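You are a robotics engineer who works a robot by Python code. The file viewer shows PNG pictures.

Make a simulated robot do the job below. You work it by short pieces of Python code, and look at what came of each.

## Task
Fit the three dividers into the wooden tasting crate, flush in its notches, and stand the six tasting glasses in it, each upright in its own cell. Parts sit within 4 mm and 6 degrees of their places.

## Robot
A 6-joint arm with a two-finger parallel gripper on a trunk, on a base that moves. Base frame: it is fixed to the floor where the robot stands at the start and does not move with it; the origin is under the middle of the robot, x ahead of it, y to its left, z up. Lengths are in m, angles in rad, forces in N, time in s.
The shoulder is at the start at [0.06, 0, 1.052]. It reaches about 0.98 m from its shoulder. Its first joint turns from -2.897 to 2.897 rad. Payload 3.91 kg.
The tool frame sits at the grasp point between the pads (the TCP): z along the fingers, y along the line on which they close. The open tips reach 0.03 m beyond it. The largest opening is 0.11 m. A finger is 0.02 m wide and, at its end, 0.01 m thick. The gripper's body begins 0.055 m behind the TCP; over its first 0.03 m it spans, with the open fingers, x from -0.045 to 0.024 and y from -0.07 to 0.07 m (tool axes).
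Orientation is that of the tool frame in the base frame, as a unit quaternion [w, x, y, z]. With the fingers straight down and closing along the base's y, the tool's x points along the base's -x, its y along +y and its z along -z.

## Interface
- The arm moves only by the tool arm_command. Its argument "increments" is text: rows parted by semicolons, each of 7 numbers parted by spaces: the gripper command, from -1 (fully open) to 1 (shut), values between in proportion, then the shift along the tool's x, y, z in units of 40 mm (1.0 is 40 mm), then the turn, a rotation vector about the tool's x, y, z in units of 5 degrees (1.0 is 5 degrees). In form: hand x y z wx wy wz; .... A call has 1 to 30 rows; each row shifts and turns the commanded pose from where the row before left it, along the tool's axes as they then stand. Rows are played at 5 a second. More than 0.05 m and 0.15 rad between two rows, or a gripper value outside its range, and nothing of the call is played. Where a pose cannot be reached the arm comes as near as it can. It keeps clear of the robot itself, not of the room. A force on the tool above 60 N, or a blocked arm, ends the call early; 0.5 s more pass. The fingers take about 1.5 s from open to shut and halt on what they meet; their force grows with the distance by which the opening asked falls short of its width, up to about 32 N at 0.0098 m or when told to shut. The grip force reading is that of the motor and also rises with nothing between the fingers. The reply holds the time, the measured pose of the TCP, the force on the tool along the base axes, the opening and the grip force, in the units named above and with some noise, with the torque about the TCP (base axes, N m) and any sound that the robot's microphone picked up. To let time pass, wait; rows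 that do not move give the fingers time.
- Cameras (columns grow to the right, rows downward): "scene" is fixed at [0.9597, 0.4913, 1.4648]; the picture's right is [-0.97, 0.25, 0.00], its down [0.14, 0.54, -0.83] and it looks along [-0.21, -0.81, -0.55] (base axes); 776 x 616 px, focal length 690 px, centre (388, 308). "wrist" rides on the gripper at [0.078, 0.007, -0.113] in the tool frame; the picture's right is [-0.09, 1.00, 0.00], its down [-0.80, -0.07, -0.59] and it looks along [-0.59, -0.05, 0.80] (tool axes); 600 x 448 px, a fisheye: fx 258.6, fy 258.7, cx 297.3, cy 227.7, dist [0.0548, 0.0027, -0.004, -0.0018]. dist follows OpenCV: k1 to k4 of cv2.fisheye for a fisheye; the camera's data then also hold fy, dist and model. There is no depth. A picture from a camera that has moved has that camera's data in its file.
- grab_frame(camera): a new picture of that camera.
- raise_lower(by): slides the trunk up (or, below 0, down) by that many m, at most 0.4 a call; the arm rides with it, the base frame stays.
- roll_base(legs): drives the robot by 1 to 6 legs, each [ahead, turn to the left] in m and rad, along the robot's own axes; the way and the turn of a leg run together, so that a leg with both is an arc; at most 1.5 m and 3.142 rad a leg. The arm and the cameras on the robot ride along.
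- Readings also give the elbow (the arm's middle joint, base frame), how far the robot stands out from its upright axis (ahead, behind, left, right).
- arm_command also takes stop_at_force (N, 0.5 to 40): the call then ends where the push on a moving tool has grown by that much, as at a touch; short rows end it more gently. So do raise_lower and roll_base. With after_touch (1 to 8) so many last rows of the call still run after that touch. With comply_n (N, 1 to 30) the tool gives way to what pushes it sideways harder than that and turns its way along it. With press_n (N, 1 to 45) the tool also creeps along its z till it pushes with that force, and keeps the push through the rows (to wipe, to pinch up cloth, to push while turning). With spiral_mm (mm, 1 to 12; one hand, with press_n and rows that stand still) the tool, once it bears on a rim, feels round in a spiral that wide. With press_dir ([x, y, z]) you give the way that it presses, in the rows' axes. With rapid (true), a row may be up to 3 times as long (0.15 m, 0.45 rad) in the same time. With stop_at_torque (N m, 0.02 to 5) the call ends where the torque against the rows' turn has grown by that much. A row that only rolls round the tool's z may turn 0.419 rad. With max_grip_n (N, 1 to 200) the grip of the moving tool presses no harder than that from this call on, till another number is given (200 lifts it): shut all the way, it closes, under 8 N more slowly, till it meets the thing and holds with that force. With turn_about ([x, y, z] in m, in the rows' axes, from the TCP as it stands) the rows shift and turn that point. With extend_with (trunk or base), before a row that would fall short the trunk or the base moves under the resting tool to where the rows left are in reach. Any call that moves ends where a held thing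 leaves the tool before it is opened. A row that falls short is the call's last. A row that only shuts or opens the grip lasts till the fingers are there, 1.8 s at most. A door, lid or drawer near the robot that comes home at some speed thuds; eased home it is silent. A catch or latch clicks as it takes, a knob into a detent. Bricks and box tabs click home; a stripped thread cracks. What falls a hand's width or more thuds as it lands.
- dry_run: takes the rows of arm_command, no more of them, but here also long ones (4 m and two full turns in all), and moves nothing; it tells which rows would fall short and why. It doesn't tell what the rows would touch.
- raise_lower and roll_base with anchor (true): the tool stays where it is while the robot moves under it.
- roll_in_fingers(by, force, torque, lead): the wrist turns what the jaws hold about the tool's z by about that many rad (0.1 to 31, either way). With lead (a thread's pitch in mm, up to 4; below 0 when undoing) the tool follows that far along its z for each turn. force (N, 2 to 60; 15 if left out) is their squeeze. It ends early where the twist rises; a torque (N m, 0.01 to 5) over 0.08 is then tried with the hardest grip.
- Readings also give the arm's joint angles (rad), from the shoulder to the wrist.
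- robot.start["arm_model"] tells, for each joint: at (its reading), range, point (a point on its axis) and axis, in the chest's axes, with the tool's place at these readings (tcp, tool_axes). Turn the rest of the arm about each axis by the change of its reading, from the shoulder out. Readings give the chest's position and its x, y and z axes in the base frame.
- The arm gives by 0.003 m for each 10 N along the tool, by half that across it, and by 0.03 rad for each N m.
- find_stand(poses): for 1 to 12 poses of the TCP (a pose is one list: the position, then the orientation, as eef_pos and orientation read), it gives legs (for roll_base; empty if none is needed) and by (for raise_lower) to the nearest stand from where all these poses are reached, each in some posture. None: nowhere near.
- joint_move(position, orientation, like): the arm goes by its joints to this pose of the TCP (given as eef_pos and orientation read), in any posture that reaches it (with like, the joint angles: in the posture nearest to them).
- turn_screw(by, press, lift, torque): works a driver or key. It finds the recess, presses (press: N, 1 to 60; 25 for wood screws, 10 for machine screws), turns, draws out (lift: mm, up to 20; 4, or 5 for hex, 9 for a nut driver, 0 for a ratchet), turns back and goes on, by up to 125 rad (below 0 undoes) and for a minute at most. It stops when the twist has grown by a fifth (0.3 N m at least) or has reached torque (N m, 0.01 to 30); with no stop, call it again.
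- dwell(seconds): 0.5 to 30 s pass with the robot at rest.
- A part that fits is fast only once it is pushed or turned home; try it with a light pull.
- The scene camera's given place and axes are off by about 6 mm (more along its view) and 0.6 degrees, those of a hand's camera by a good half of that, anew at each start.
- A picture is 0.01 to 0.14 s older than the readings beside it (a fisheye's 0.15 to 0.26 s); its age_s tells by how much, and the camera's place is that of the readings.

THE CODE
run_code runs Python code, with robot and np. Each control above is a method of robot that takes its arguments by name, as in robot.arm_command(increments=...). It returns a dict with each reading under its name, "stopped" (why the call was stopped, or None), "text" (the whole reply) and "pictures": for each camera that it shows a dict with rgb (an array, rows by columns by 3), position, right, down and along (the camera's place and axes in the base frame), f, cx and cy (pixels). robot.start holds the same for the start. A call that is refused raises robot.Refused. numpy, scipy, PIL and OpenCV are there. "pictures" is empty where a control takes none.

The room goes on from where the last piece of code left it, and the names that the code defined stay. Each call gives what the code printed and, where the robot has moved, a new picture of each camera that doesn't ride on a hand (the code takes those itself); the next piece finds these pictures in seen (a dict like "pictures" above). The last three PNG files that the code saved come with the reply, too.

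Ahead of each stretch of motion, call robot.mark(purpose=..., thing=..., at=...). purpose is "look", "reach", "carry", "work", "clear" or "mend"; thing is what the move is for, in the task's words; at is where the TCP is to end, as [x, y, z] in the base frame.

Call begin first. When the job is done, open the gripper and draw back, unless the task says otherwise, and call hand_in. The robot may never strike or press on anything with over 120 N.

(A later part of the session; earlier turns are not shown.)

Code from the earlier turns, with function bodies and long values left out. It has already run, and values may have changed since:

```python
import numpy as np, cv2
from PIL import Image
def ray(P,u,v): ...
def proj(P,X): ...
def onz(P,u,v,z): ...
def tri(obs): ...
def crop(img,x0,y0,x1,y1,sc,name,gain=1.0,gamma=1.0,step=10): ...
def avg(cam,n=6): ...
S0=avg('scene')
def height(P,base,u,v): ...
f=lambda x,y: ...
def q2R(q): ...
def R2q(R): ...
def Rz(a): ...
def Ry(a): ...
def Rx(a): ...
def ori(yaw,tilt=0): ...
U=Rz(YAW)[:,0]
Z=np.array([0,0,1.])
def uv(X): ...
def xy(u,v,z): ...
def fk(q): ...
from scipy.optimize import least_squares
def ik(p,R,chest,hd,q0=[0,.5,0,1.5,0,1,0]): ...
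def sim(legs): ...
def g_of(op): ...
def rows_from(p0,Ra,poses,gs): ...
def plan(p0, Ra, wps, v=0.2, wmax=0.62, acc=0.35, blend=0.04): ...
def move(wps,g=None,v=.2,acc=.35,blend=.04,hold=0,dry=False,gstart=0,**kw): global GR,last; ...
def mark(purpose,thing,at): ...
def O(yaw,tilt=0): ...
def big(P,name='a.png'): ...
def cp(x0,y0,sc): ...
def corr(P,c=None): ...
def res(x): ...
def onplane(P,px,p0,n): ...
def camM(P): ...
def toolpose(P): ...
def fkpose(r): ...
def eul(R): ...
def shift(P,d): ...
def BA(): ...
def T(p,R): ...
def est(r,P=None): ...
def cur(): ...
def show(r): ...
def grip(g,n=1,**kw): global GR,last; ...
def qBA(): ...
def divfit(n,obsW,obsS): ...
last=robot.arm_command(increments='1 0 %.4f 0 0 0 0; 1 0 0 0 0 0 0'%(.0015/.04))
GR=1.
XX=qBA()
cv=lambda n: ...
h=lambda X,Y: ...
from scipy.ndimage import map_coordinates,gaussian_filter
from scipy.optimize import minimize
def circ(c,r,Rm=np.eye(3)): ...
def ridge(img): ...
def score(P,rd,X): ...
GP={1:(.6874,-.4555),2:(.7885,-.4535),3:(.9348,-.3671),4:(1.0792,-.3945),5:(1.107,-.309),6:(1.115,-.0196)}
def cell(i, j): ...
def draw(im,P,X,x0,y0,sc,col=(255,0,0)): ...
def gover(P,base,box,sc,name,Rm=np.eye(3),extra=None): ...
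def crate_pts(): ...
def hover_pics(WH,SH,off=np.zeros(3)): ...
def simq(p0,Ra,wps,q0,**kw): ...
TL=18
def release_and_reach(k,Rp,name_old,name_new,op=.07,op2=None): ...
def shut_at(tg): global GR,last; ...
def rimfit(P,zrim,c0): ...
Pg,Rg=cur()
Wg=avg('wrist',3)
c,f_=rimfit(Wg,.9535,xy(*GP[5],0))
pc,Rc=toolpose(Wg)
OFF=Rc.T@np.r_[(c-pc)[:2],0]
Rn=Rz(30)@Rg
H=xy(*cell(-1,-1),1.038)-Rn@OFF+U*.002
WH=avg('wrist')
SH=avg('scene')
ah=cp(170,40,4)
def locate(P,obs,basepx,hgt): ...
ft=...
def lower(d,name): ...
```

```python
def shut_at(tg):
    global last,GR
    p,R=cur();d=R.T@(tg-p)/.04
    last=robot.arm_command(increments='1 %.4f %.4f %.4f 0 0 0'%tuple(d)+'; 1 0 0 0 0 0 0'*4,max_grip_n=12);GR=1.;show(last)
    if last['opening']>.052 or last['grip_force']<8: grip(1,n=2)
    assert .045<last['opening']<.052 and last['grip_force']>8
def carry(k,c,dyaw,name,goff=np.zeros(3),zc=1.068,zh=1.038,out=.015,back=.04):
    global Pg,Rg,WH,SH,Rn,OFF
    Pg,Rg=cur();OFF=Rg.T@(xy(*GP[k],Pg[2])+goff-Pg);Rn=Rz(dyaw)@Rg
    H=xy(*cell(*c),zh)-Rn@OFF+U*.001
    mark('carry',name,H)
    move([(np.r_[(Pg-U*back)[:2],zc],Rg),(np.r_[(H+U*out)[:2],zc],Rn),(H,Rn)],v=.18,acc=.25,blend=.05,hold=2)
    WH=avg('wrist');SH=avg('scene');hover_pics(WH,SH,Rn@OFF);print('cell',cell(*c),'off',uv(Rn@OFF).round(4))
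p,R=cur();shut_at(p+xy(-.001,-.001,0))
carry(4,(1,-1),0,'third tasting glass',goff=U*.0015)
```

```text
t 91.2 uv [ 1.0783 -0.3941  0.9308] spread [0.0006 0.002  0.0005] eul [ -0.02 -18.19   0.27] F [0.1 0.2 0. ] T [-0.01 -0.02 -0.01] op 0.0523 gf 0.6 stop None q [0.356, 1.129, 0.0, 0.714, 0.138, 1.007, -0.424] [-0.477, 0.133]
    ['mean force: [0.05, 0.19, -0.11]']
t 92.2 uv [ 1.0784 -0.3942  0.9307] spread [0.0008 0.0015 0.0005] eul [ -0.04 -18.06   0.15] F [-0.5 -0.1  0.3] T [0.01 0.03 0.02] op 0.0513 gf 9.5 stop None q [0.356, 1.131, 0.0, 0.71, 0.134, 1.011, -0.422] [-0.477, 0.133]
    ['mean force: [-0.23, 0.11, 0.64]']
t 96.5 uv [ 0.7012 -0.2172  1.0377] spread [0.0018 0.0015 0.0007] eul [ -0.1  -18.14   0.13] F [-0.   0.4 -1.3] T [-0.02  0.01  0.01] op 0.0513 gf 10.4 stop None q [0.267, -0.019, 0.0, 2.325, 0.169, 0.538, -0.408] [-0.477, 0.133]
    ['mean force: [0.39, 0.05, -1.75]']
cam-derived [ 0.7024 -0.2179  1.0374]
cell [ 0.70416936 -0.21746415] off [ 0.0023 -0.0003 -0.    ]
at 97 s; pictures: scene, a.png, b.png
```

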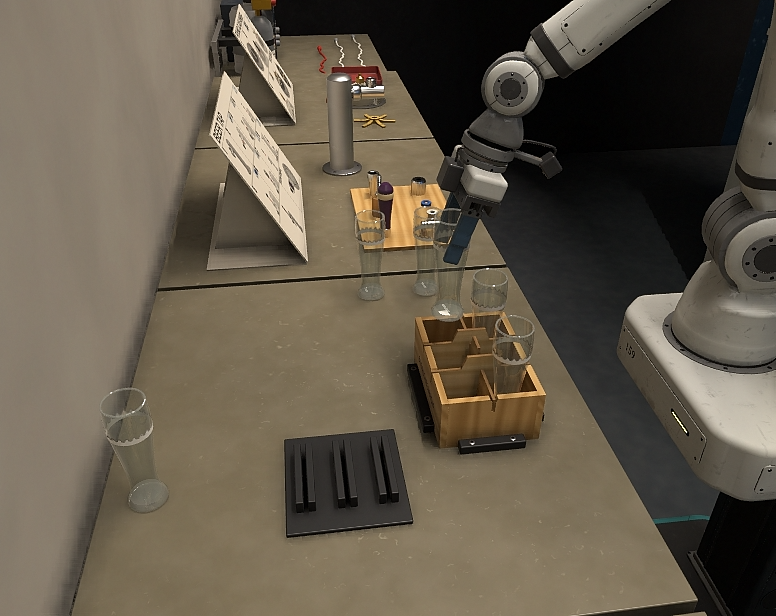

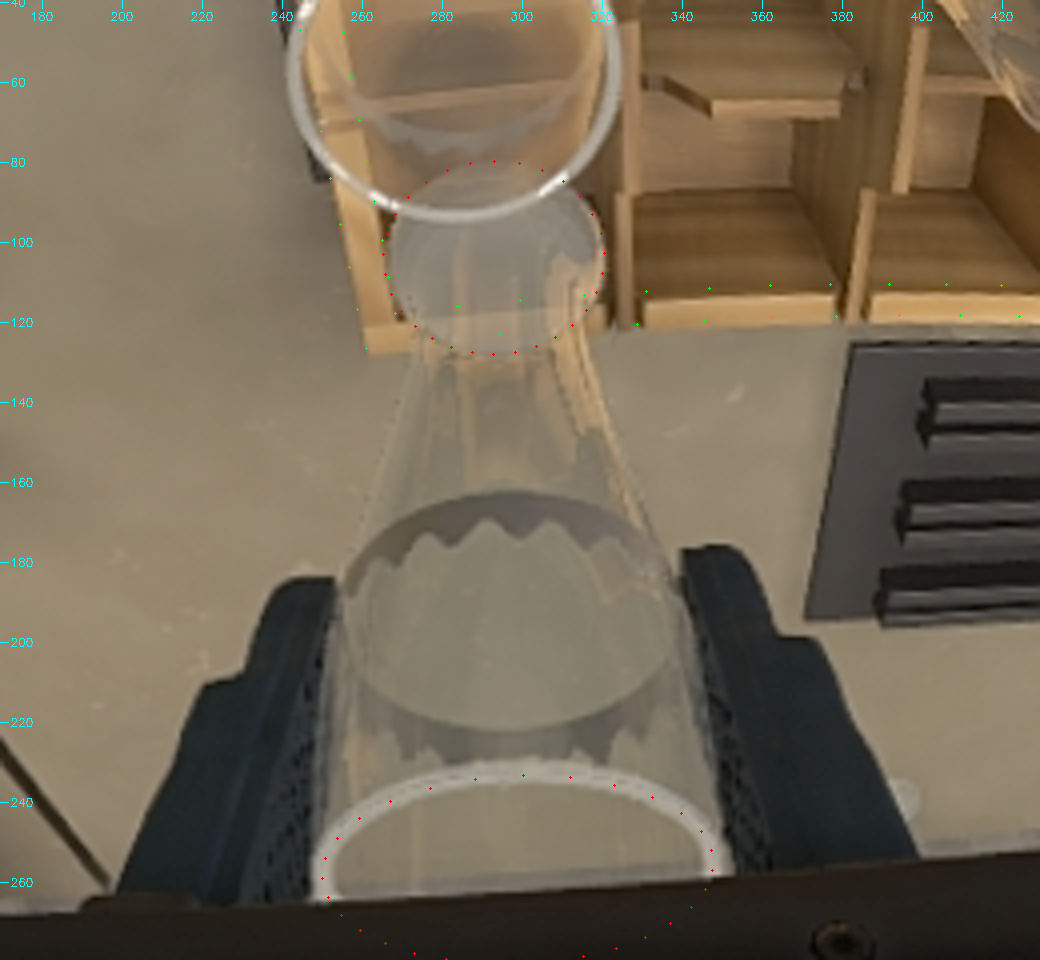

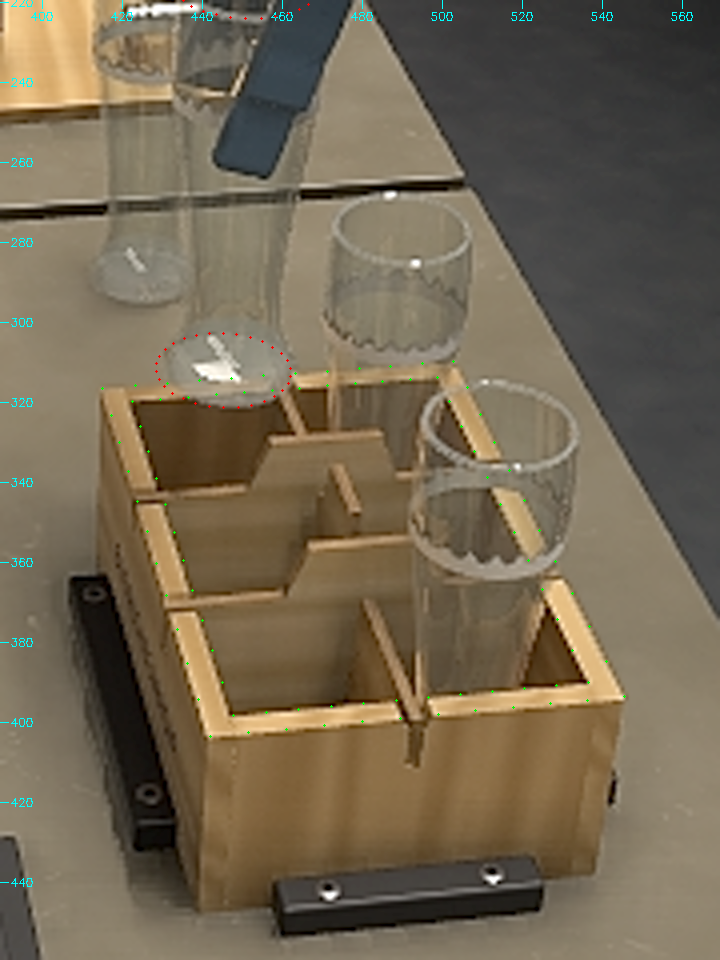

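```python
if lower(xy(.0004,.0002,0),'third tasting glass'):
    WG,SG=release_and_reach(6,O(0,TL),'third tasting glass','fourth tasting glass')
```

```text
t 101.4 uv [ 0.7019 -0.2177  0.9388] spread [0.001  0.001  0.0013] eul [ -0.1  -18.13   0.09] F [ 0.3 -0.3 -1.1] T [0.01 0.   0.  ] op 0.0513 gf 9.9 stop stopped in row 12: the force on the tool changed by as much as was asked; the commanded pose now lies on the row's line, as far along as the tool got q [0.267, 0.197, 0.0, 2.428, 0.389, 0.229, -0.644] [-0.477, 0.133]
    ["stopped in row 12: the force on the tool changed by as much as was asked; the commanded pose now lies on the row's line, as far along as the tool got"]
landing error 0.0009
t 102.1 uv [ 0.7018 -0.2177  0.9378] spread [0.0005 0.002  0.0021] eul [ -0.07 -18.09   0.08] F [ 0.2 -0.3 -0.2] T [0.02 0.   0.01] op 0.0702 gf 0.0 stop None q [0.267, 0.197, 0.0, 2.429, 0.393, 0.227, -0.648] [-0.477, 0.133]
    ['mean force: [-0.23, 0.18, -0.39]']
t 106.2 uv [ 1.1154 -0.0217  0.931 ] spread [0.0011 0.0014 0.003 ] eul [ -0.11 -18.07   0.09] F [ 0.3 -0.6 -0.6] T [ 0.   -0.01 -0.03] op 0.0702 gf 0.1 stop None q [-0.155, 1.103, 0.0, 0.763, -0.054, 0.963, 0.169] [-0.477, 0.133]
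cam-derived [ 1.1154 -0.0225  0.9293] (1.115, -0.0196)
at 106 s; pictures: scene, a.png, b.png
```

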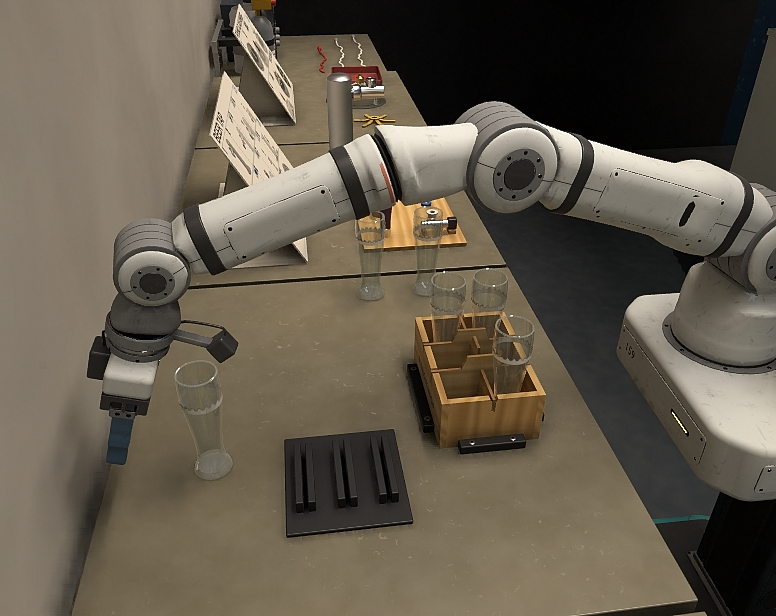

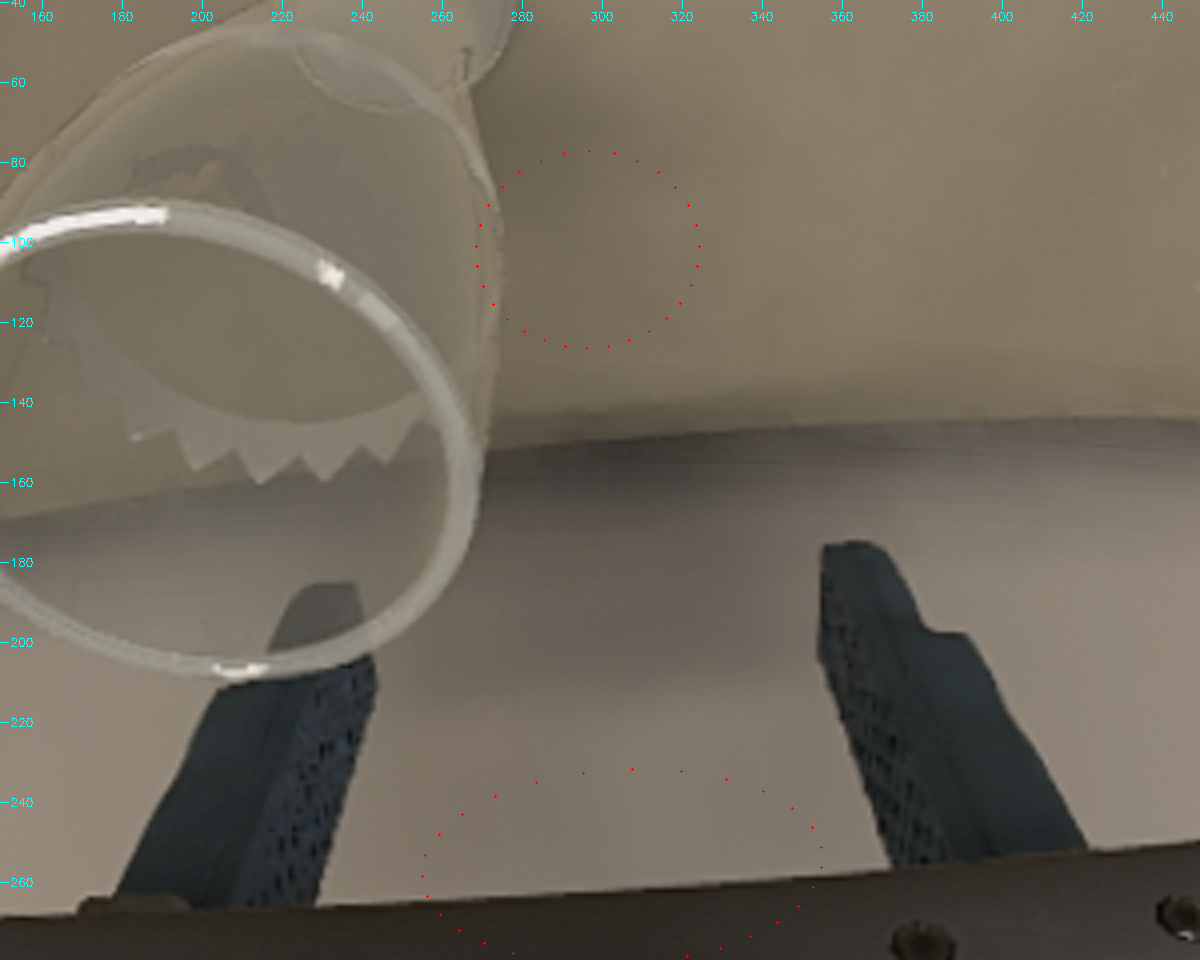

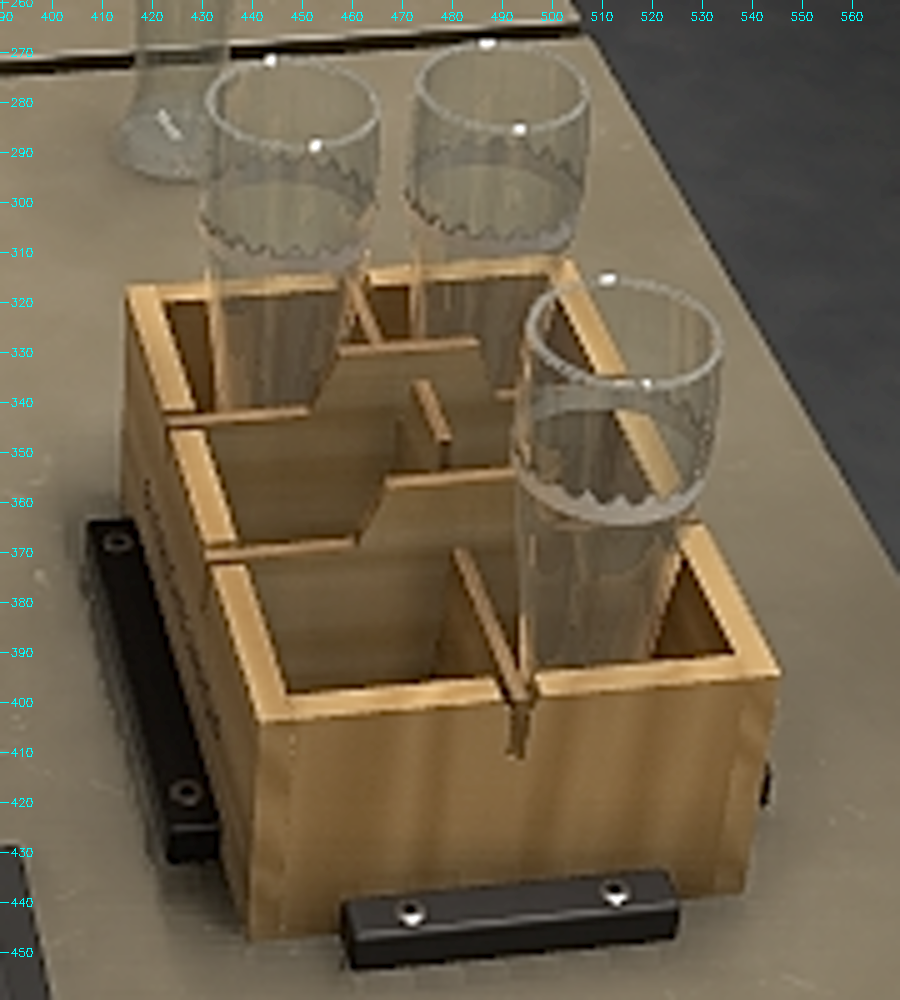

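```python
SG2=avg('scene');WG2=avg('wrist');Sc=corr(S0);P=corr(WG2)
print('change between frames',np.abs(SG2['rgb'].astype(int)-SG['rgb'])[355:485,165:240].mean())
rS=ridge(SG2['rgb']);g=WG2['rgb'].astype(float).mean(2);rW=np.clip(gaussian_filter(g,1.5)-gaussian_filter(g,5.),-15,15)
c0=onz(Sc,196,373,.9535)
b=min((minimize(lambda x:-score(Sc,rS,circ(c0+x*.001,.0238))-score(P,rW,circ(c0+x*.001,.0238)),np.random.randn(3)*2,method='Nelder-Mead') for _ in range(10)),key=lambda r:r.fun)
c=c0+b.x*.001;print('rim',uv(c).round(4),b.fun,'scene only',uv(c0).round(4),'foot',uv(onz(Sc,213.5,465.5,.8005)).round(4))
gover(P,np.r_[c[:2],.799],(80,0,420,280),3,'a.png')
gover(corr(SG2),np.r_[c[:2],.799],(80,310,260,500),5,'b.png')
i1=crop(S0['rgb'],345,195,455,310,5,'c.png');i2=crop(SG2['rgb'],345,195,455,310,5,'c.png');Image.fromarray(np.hstack([i1,i2])).save('c.png')
```

```text
change between frames 0.3565128205128205
rim [ 1.0391 -0.0627  0.9525] -7.7202836230890775 scene only [ 1.0384 -0.0608  0.9535] foot [ 1.0388 -0.0609  0.8005]
at 106 s; pictures: a.png, b.png, c.png
```

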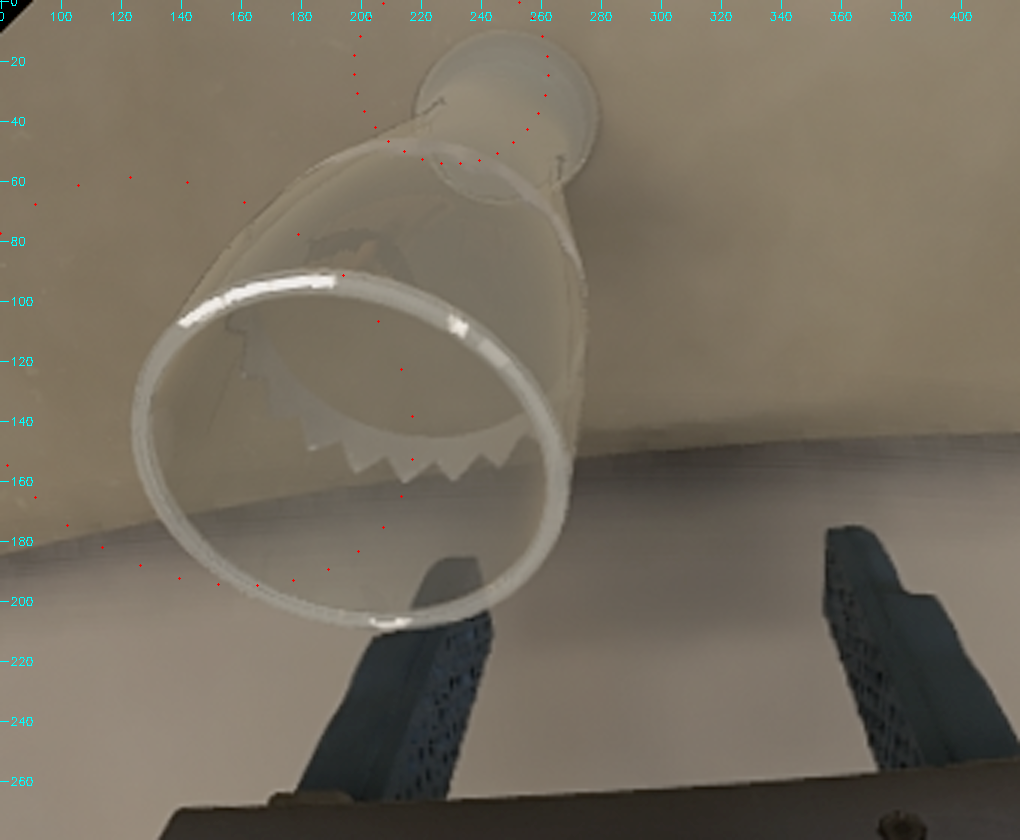

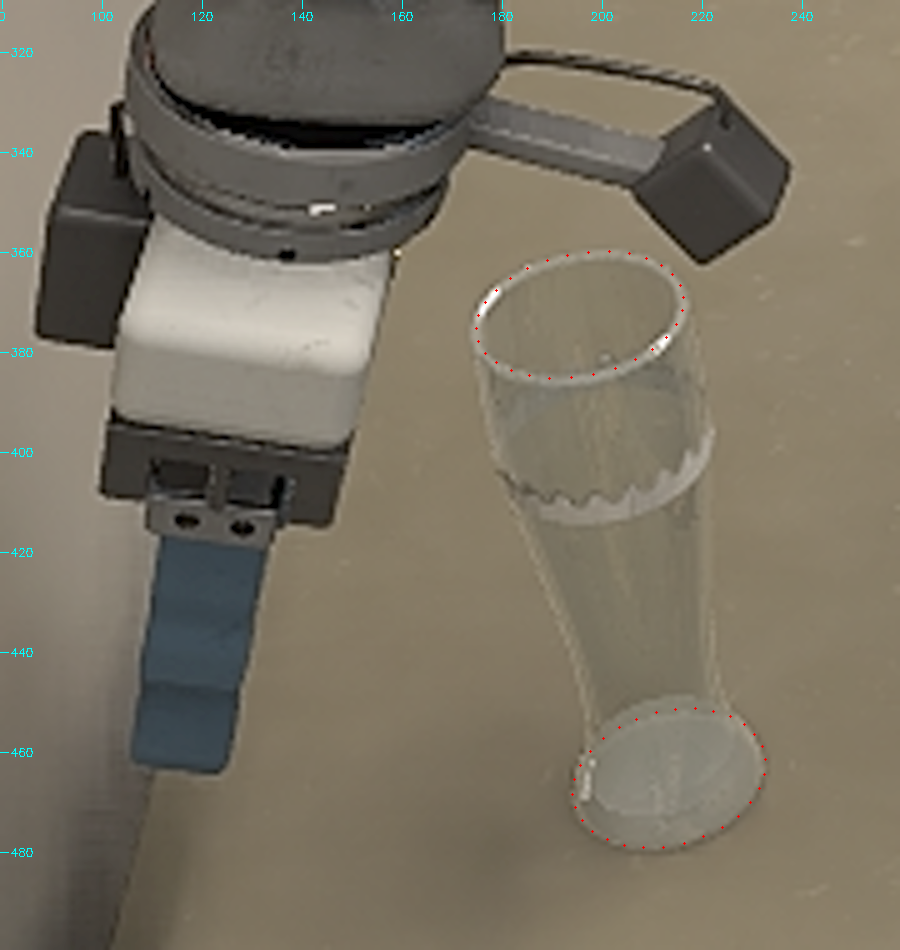

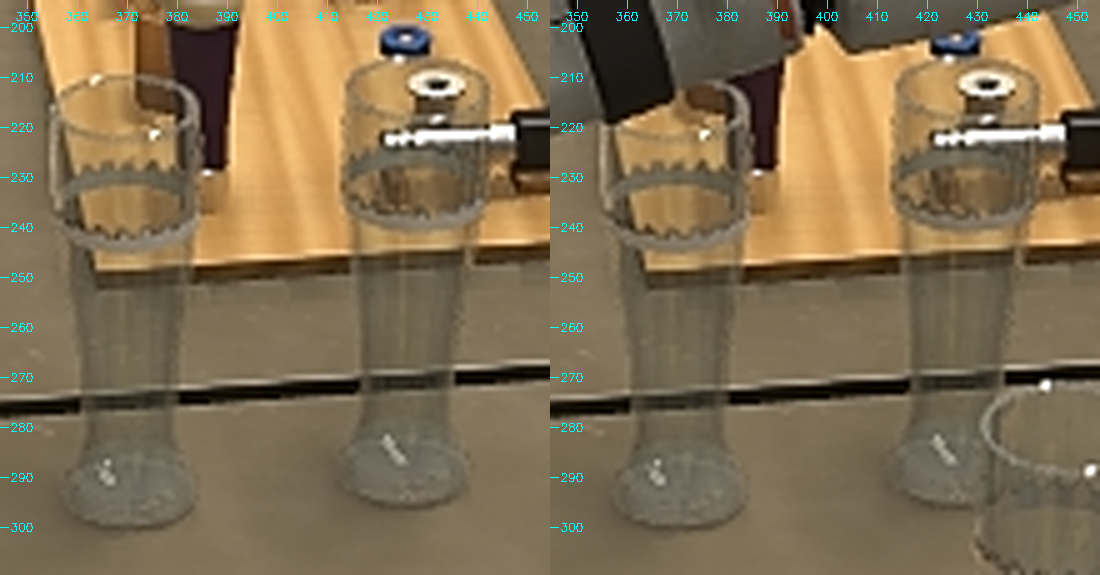

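```python
p,R=cur();tg=p-R[:,2]*.09
mark('mend','fourth tasting glass',tg)
move([(tg,R)],v=.12,hold=2)
SG2=avg('scene');WG2=avg('wrist');P=corr(WG2)
gover(P,np.r_[c[:2],.799],(80,0,420,280),3,'a.png')
gover(corr(SG2),np.r_[c[:2],.799],(120,310,300,500),5,'b.png')
```

```text
t 107.9 uv [ 1.0867 -0.0192  1.0174] spread [0.0013 0.0013 0.0018] eul [ -0.07 -18.12  -0.  ] F [-0.   0.1  0. ] T [-0.    0.04 -0.01] op 0.0702 gf 0.1 stop None q [-0.164, 0.925, 0.0, 0.883, -0.054, 1.021, 0.175] [-0.477, 0.133]
    ['mean force: [0.05, -0.32, 0.26]']
at 108 s; pictures: scene, a.png, b.png
```

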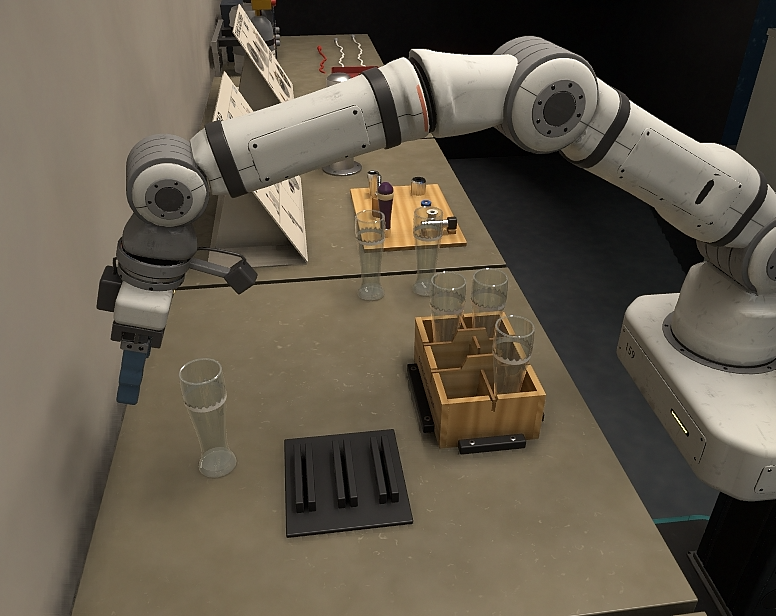

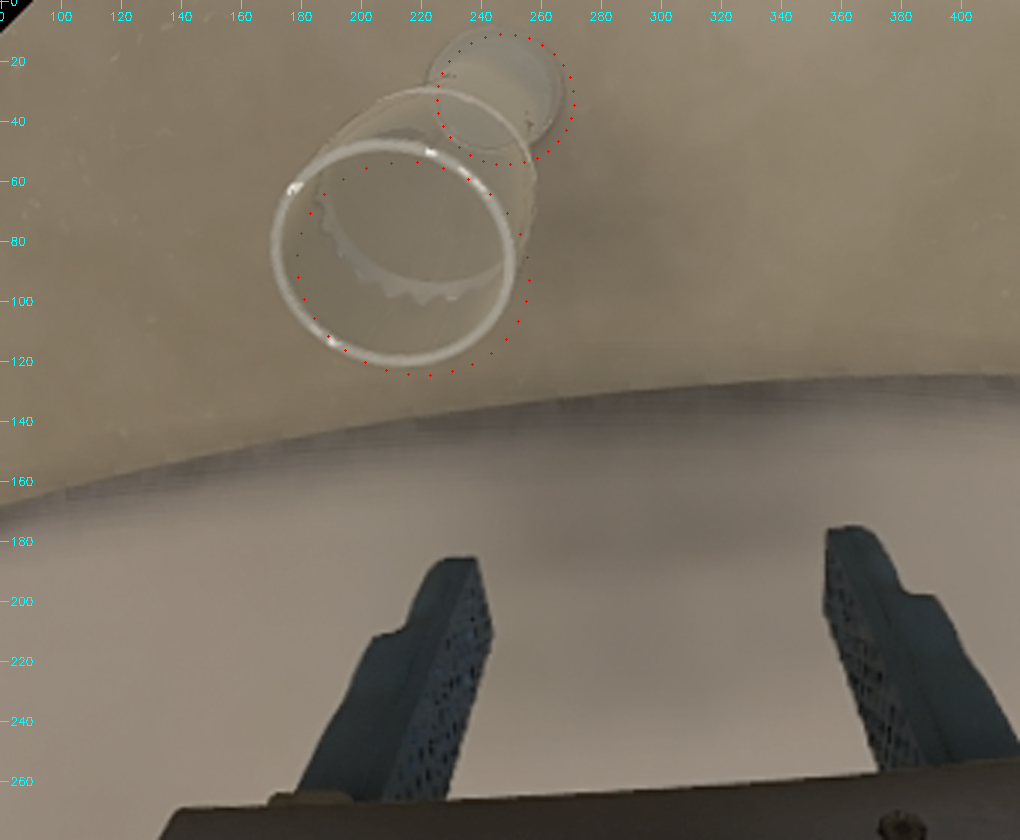

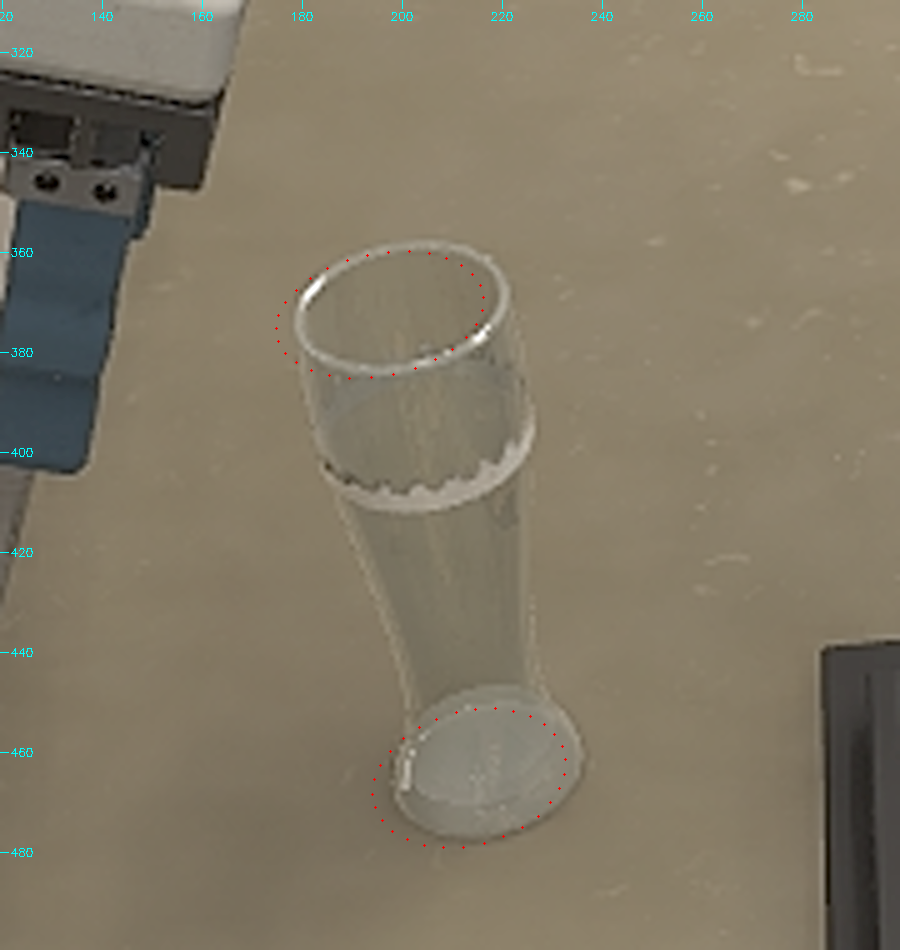

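```python
rS=ridge(SG2['rgb']);g=WG2['rgb'].astype(float).mean(2);rW=np.clip(gaussian_filter(g,1.2)-gaussian_filter(g,4.),-15,15)
c0=onz(Sc,200,371,.9535);print(uv(c0),uv(onz(P,210.3,83.7,.9535)))
b=min((minimize(lambda x:-score(Sc,rS,circ(c0+x*.001,.0238))-score(P,rW,circ(c0+x*.001,.0238)),np.random.randn(3)*2,method='Nelder-Mead') for _ in range(10)),key=lambda r:r.fun)
c=c0+b.x*.001;print('rim',uv(c).round(4),b.fun)
assert np.linalg.norm(b.x)<5
GP[6]=tuple(uv(c)[:2]);Gp=xy(*GP[6],.93)
mark('reach','fourth tasting glass',Gp)
move([(Gp+Z*.088,O(0)),(Gp,O(0))],v=.13,blend=.025,g=g_of(.078),hold=1)
WG=avg('wrist');gover(corr(WG),xy(*GP[6],.799),(150,40,450,280),4,'a.png');print(uv(toolpose(WG)[0]))
```

```text
[ 1.03405924 -0.06405547  0.9535    ] [ 1.03343254 -0.0650402   0.9535    ]
rim [ 1.0348 -0.066   0.9527] -22.15455812237986
t 110.0 uv [ 1.0354 -0.0664  0.9307] spread [0.0003 0.0008 0.001 ] eul [-0.05  0.05 -0.15] F [-0.   0.1 -0.5] T [ 0.01  0.   -0.01] op 0.0781 gf 0.1 stop None q [-0.096, 1.011, 0.0, 0.923, -0.002, 1.208, 0.086] [-0.477, 0.133]
[ 1.03541361 -0.06666278  0.93023723]
at 110 s; pictures: scene, a.png
```

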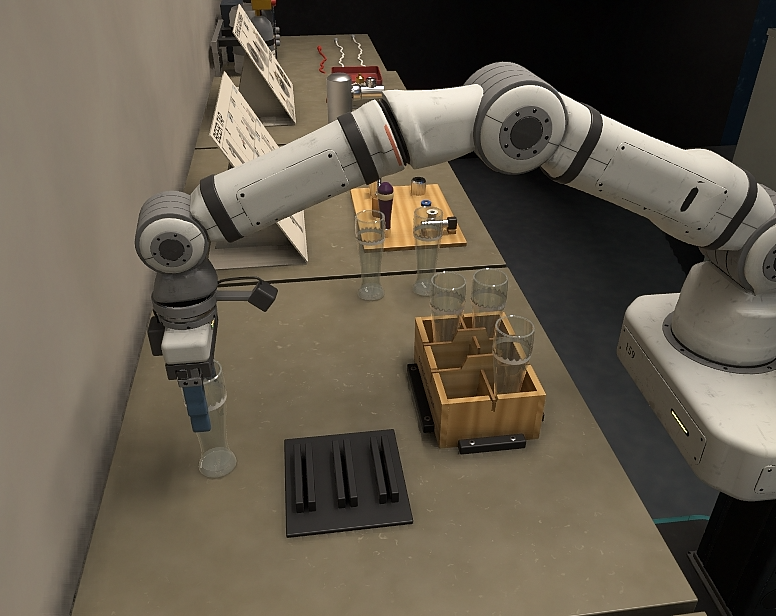

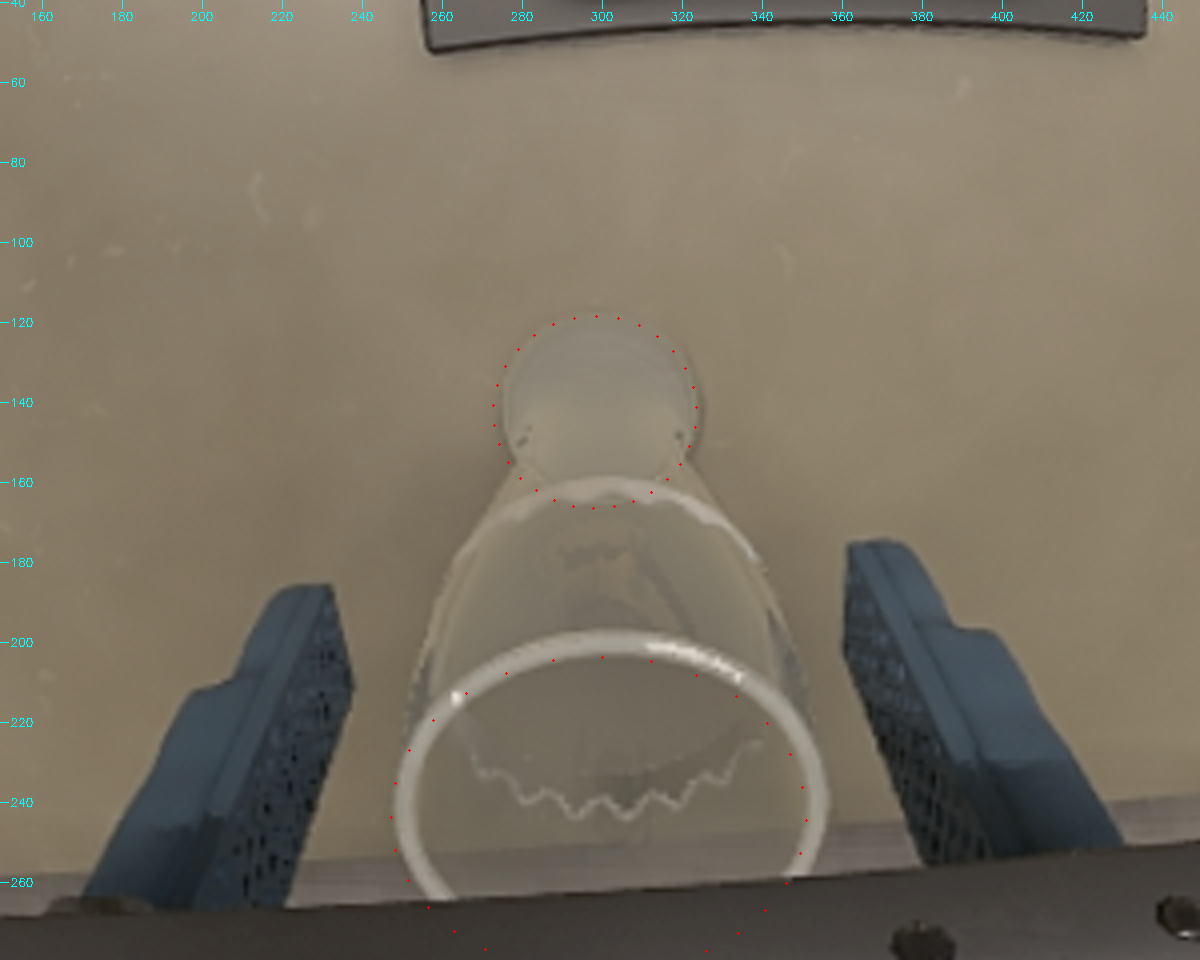

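```python
GP[6]=(1.0334,-.0646)
p,R=cur();shut_at(p+xy(-.002,.0018,0))
carry(6,(1,1),0,'fourth tasting glass',back=.015)
```

```text
t 111.7 uv [ 1.0333 -0.0657  0.9308] spread [0.0004 0.0006 0.0021] eul [-0.06  0.12 -0.15] F [ 0.5 -0.6 -1.5] T [-0.02  0.02 -0.01] op 0.0573 gf 0.0 stop None q [-0.098, 1.005, 0.0, 0.934, -0.002, 1.204, 0.087] [-0.477, 0.133]
    ['mean force: [0.16, 0.17, 0.25]']
t 112.8 uv [ 1.0332 -0.0652  0.9309] spread [0.0004 0.0008 0.002 ] eul [ 0.    0.2  -0.18] F [ 0.4 -0.5  0.7] T [-0.1   0.02  0.02] op 0.0495 gf 9.7 stop None q [-0.099, 1.005, 0.0, 0.934, -0.003, 1.206, 0.089] [-0.477, 0.133]
    ['mean force: [-0.05, 0.01, 1.15]']
t 116.6 uv [ 0.7037 -0.094   1.0354] spread [0.0006 0.0007 0.0015] eul [-0.    0.18 -0.07] F [ 0.4 -0.2 -1.3] T [ 0.02 -0.02  0.02] op 0.0495 gf 10.0 stop None q [-0.099, 0.096, 0.0, 2.161, -0.002, 0.888, 0.089] [-0.477, 0.133]
    ['mean force: [0.55, -0.25, -1.34]']
cam-derived [ 0.704  -0.0942  1.0348]
cell [ 0.70363005 -0.09386533] off [ 0.0002  0.0006 -0.    ]
at 117 s; pictures: scene, a.png, b.png
```

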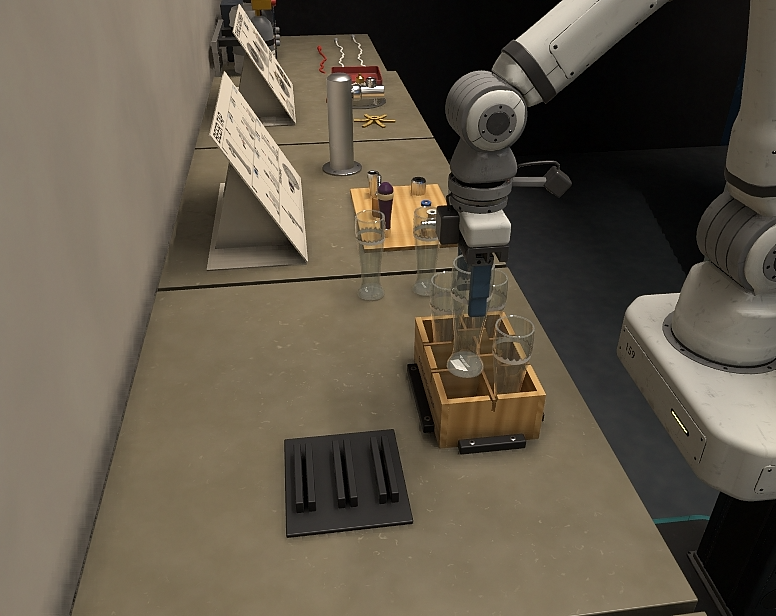

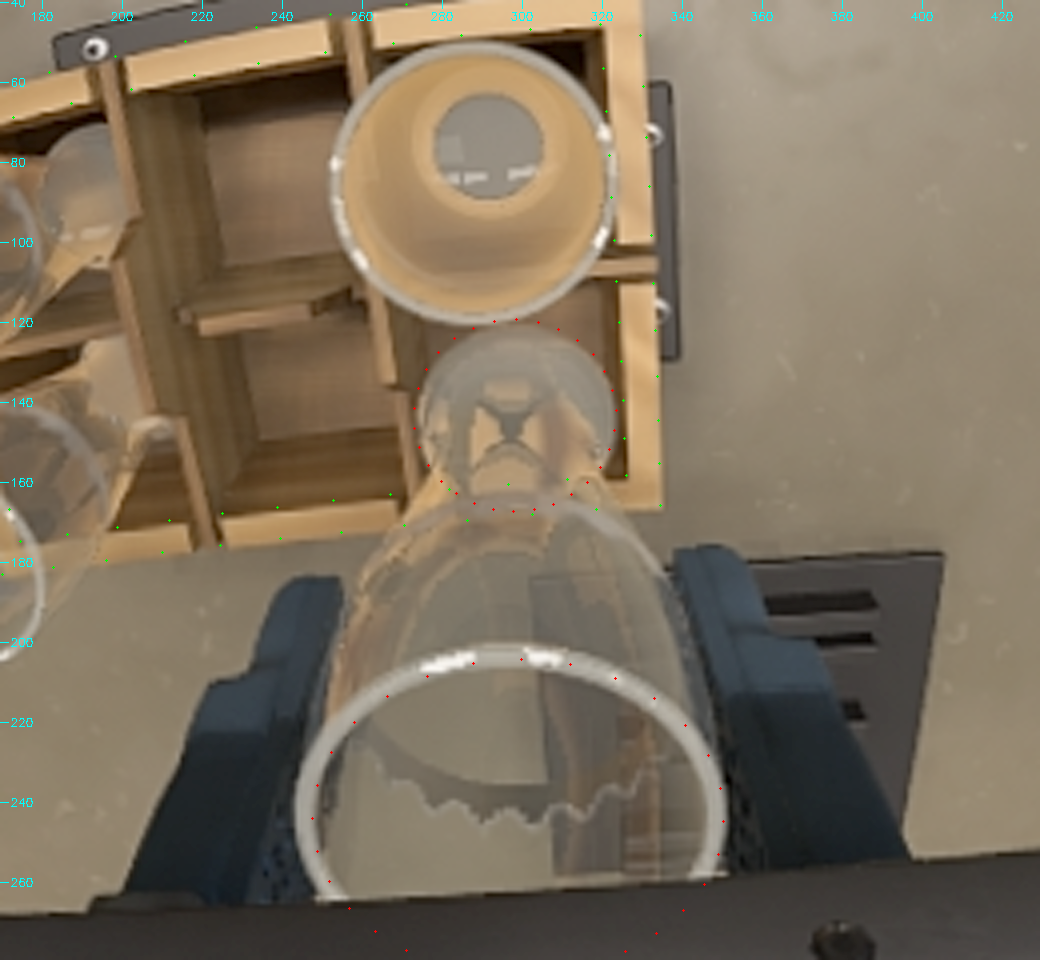

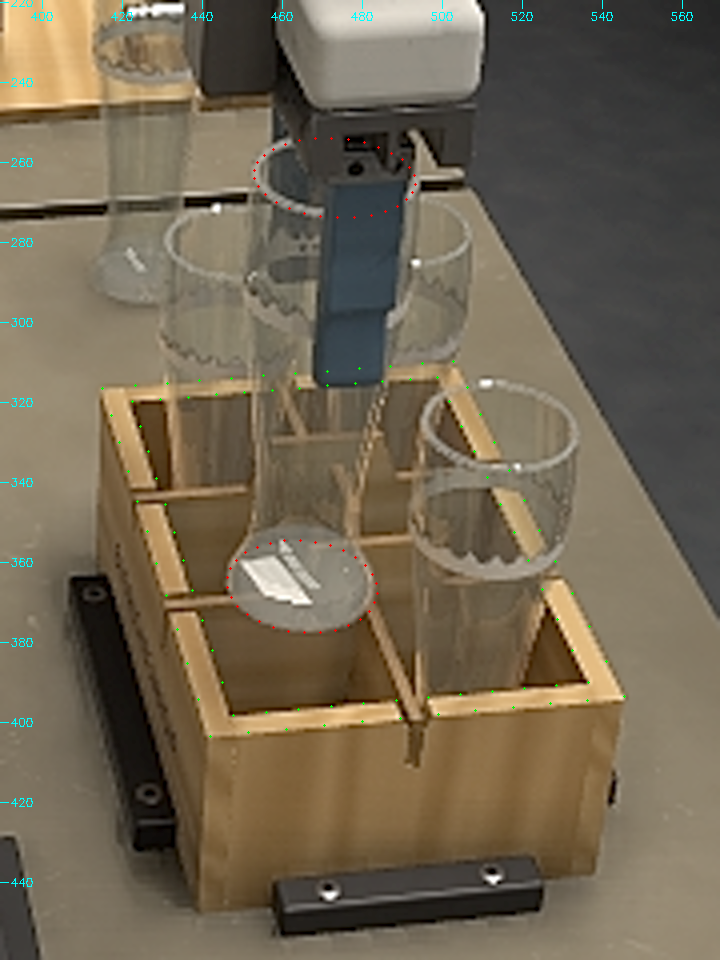

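```python
def unchanged(box):
    S=avg('scene',4);x0,y0,x1,y1=box
    d=np.abs(gaussian_filter(S['rgb'].astype(float).mean(2)-S0['rgb'].astype(float).mean(2),.7)[y0:y1,x0:x1]);d=np.abs(d-np.median(d));print('diff',d.mean().round(2),d.max().round(1));return d.mean()<2.5
if lower(xy(-.0004,-.0002,0),'fourth tasting glass') and unchanged((352,228,445,268)):
    WG,SG=release_and_reach(1,O(40),'fourth tasting glass','fifth tasting glass',op2=.078)
```

```text
t 121.4 uv [ 0.7035 -0.0949  0.9392] spread [0.0007 0.002  0.0007] eul [-0.01  0.22 -0.06] F [-0.4 -0.  -0.8] T [0.01 0.   0.01] op 0.0492 gf 9.6 stop stopped in row 11: the force on the tool changed by as much as was asked; the commanded pose now lies on the row's line, as far along as the tool got q [-0.096, 0.272, 0.0, 2.264, -0.003, 0.609, 0.087] [-0.477, 0.133]
    ["stopped in row 11: the force on the tool changed by as much as was asked; the commanded pose now lies on the row's line, as far along as the tool got"]
landing error 0.001
diff 0.79 56.4
t 122.2 uv [ 0.7038 -0.0949  0.939 ] spread [0.0006 0.002  0.0006] eul [-0.    0.22 -0.06] F [-0.4  0.8  0.4] T [ 0.   -0.01  0.  ] op 0.0697 gf 0.0 stop None q [-0.096, 0.274, 0.0, 2.262, -0.003, 0.609, 0.087] [-0.477, 0.133]
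    ['mean force: [0.23, -0.11, -0.63]']
t 126.0 uv [ 0.6878 -0.4556  0.9296] spread [0.0012 0.0023 0.0017] eul [40.31 -0.13 -0.24] F [1.  0.4 1. ] T [-0.02 -0.01  0.03] op 0.0777 gf 0.1 stop None q [0.717, 0.483, 0.0, 1.939, 0.002, 0.714, -1.435] [-0.477, 0.133]
cam-derived [ 0.6885 -0.457   0.9286] (0.6874, -0.4555)
at 126 s; pictures: scene, a.png, b.png
```

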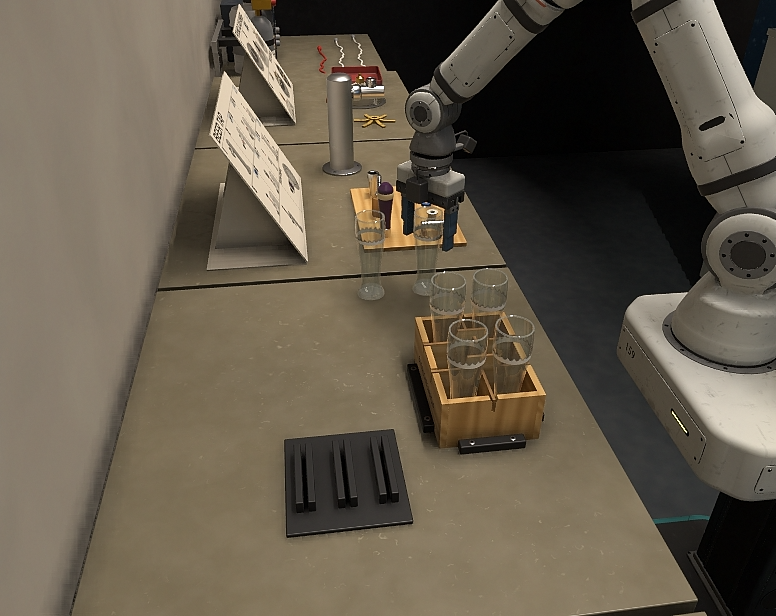

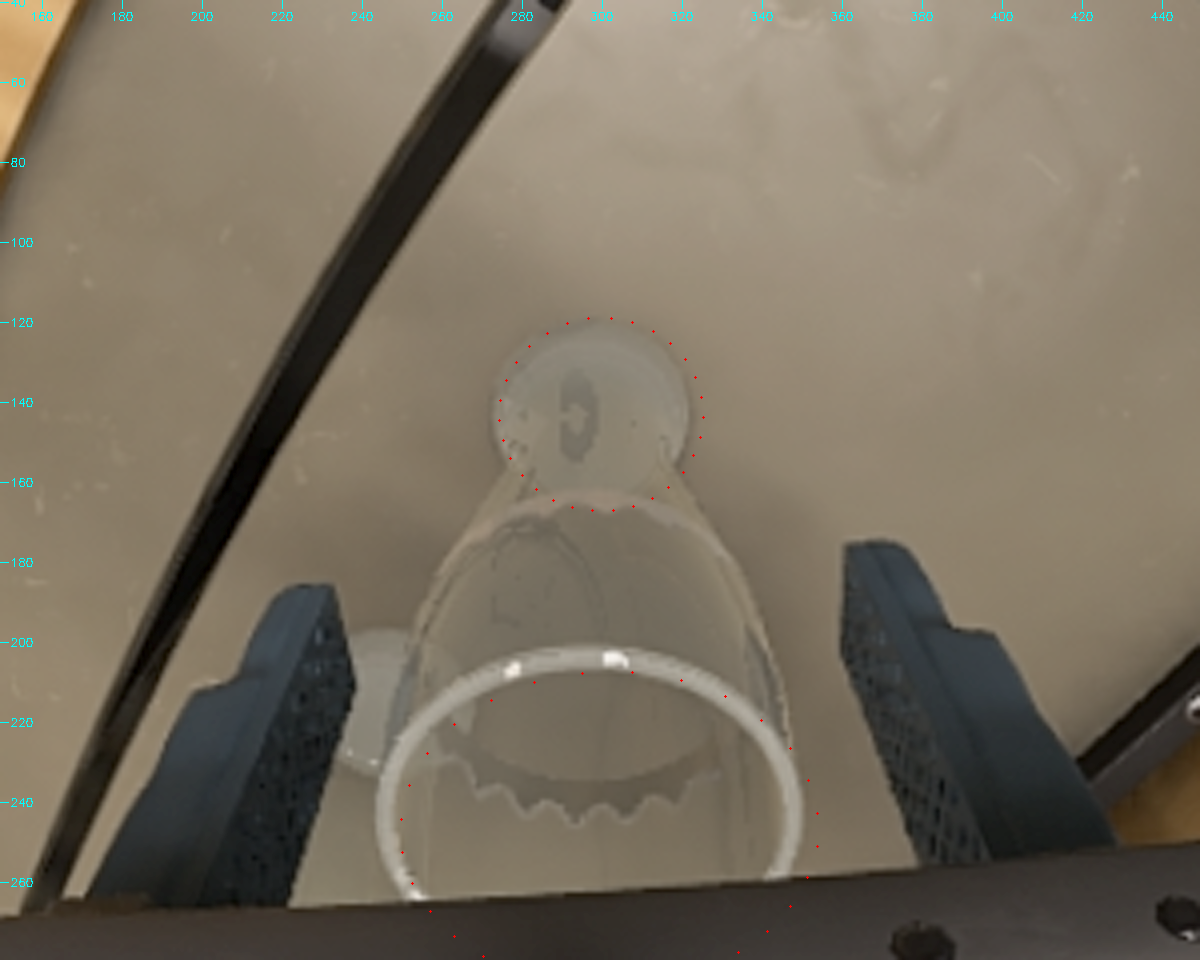

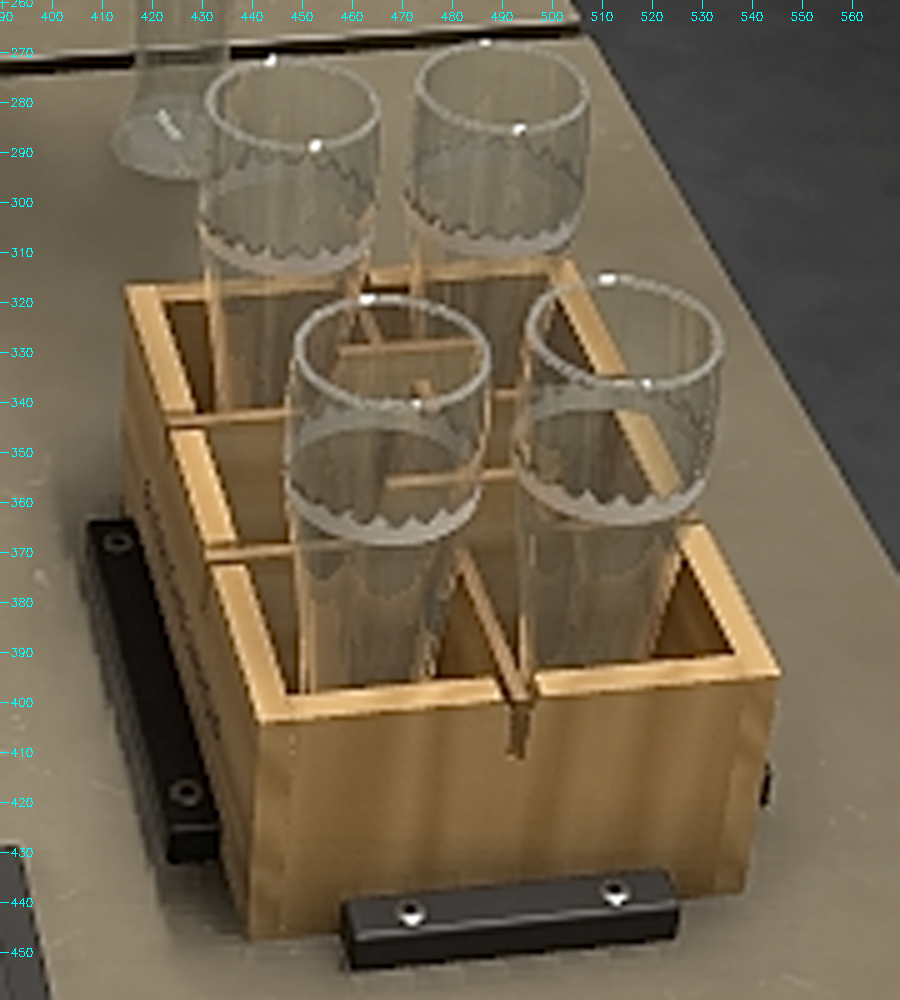

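```python
def carry_over(c,dyaw,name,zh=1.045):
    global Pg,Rg,WH,SH,Rn
    Pg,Rg=cur();Rn=Rz(dyaw)@Rg;H=xy(*cell(*c),zh)
    mark('carry',name,H)
    move([(np.r_[Pg[:2],1.132],Rg),(np.r_[H[:2],1.132],Rn),(H,Rn)],v=.17,acc=.2,blend=.04,hold=2)
    WH=avg('wrist');SH=avg('scene');hover_pics(WH,SH);print('cell',cell(*c))
p,R=cur();shut_at(p-R[:,1]*.0008)
carry_over((-1,0),45,'fifth tasting glass')
```

```text
t 129.5 uv [ 0.6889 -0.4561  0.9295] spread [0.0015 0.0006 0.0016] eul [40.22 -0.33 -0.12] F [0.6 0.1 0. ] T [-0.01  0.02  0.  ] op 0.05 gf 9.9 stop None q [0.719, 0.487, 0.0, 1.932, 0.009, 0.719, -1.438] [-0.477, 0.133]
    ['mean force: [0.05, 0.21, 0.45]']
t 134.6 uv [ 0.6425 -0.1571  1.0446] spread [0.0026 0.0017 0.0008] eul [85.16 -0.38  0.12] F [-0.8 -0.3 -1.9] T [0.   0.05 0.  ] op 0.05 gf 9.9 stop None q [0.084, -0.061, 0.0, 2.313, 0.009, 0.892, -1.588] [-0.477, 0.133]
    ['mean force: [-0.29, 0.28, -1.66]']
cam-derived [ 0.6438 -0.1581  1.0441]
cell [ 0.6419003  -0.15593526]
at 135 s; pictures: scene, a.png, b.png
```

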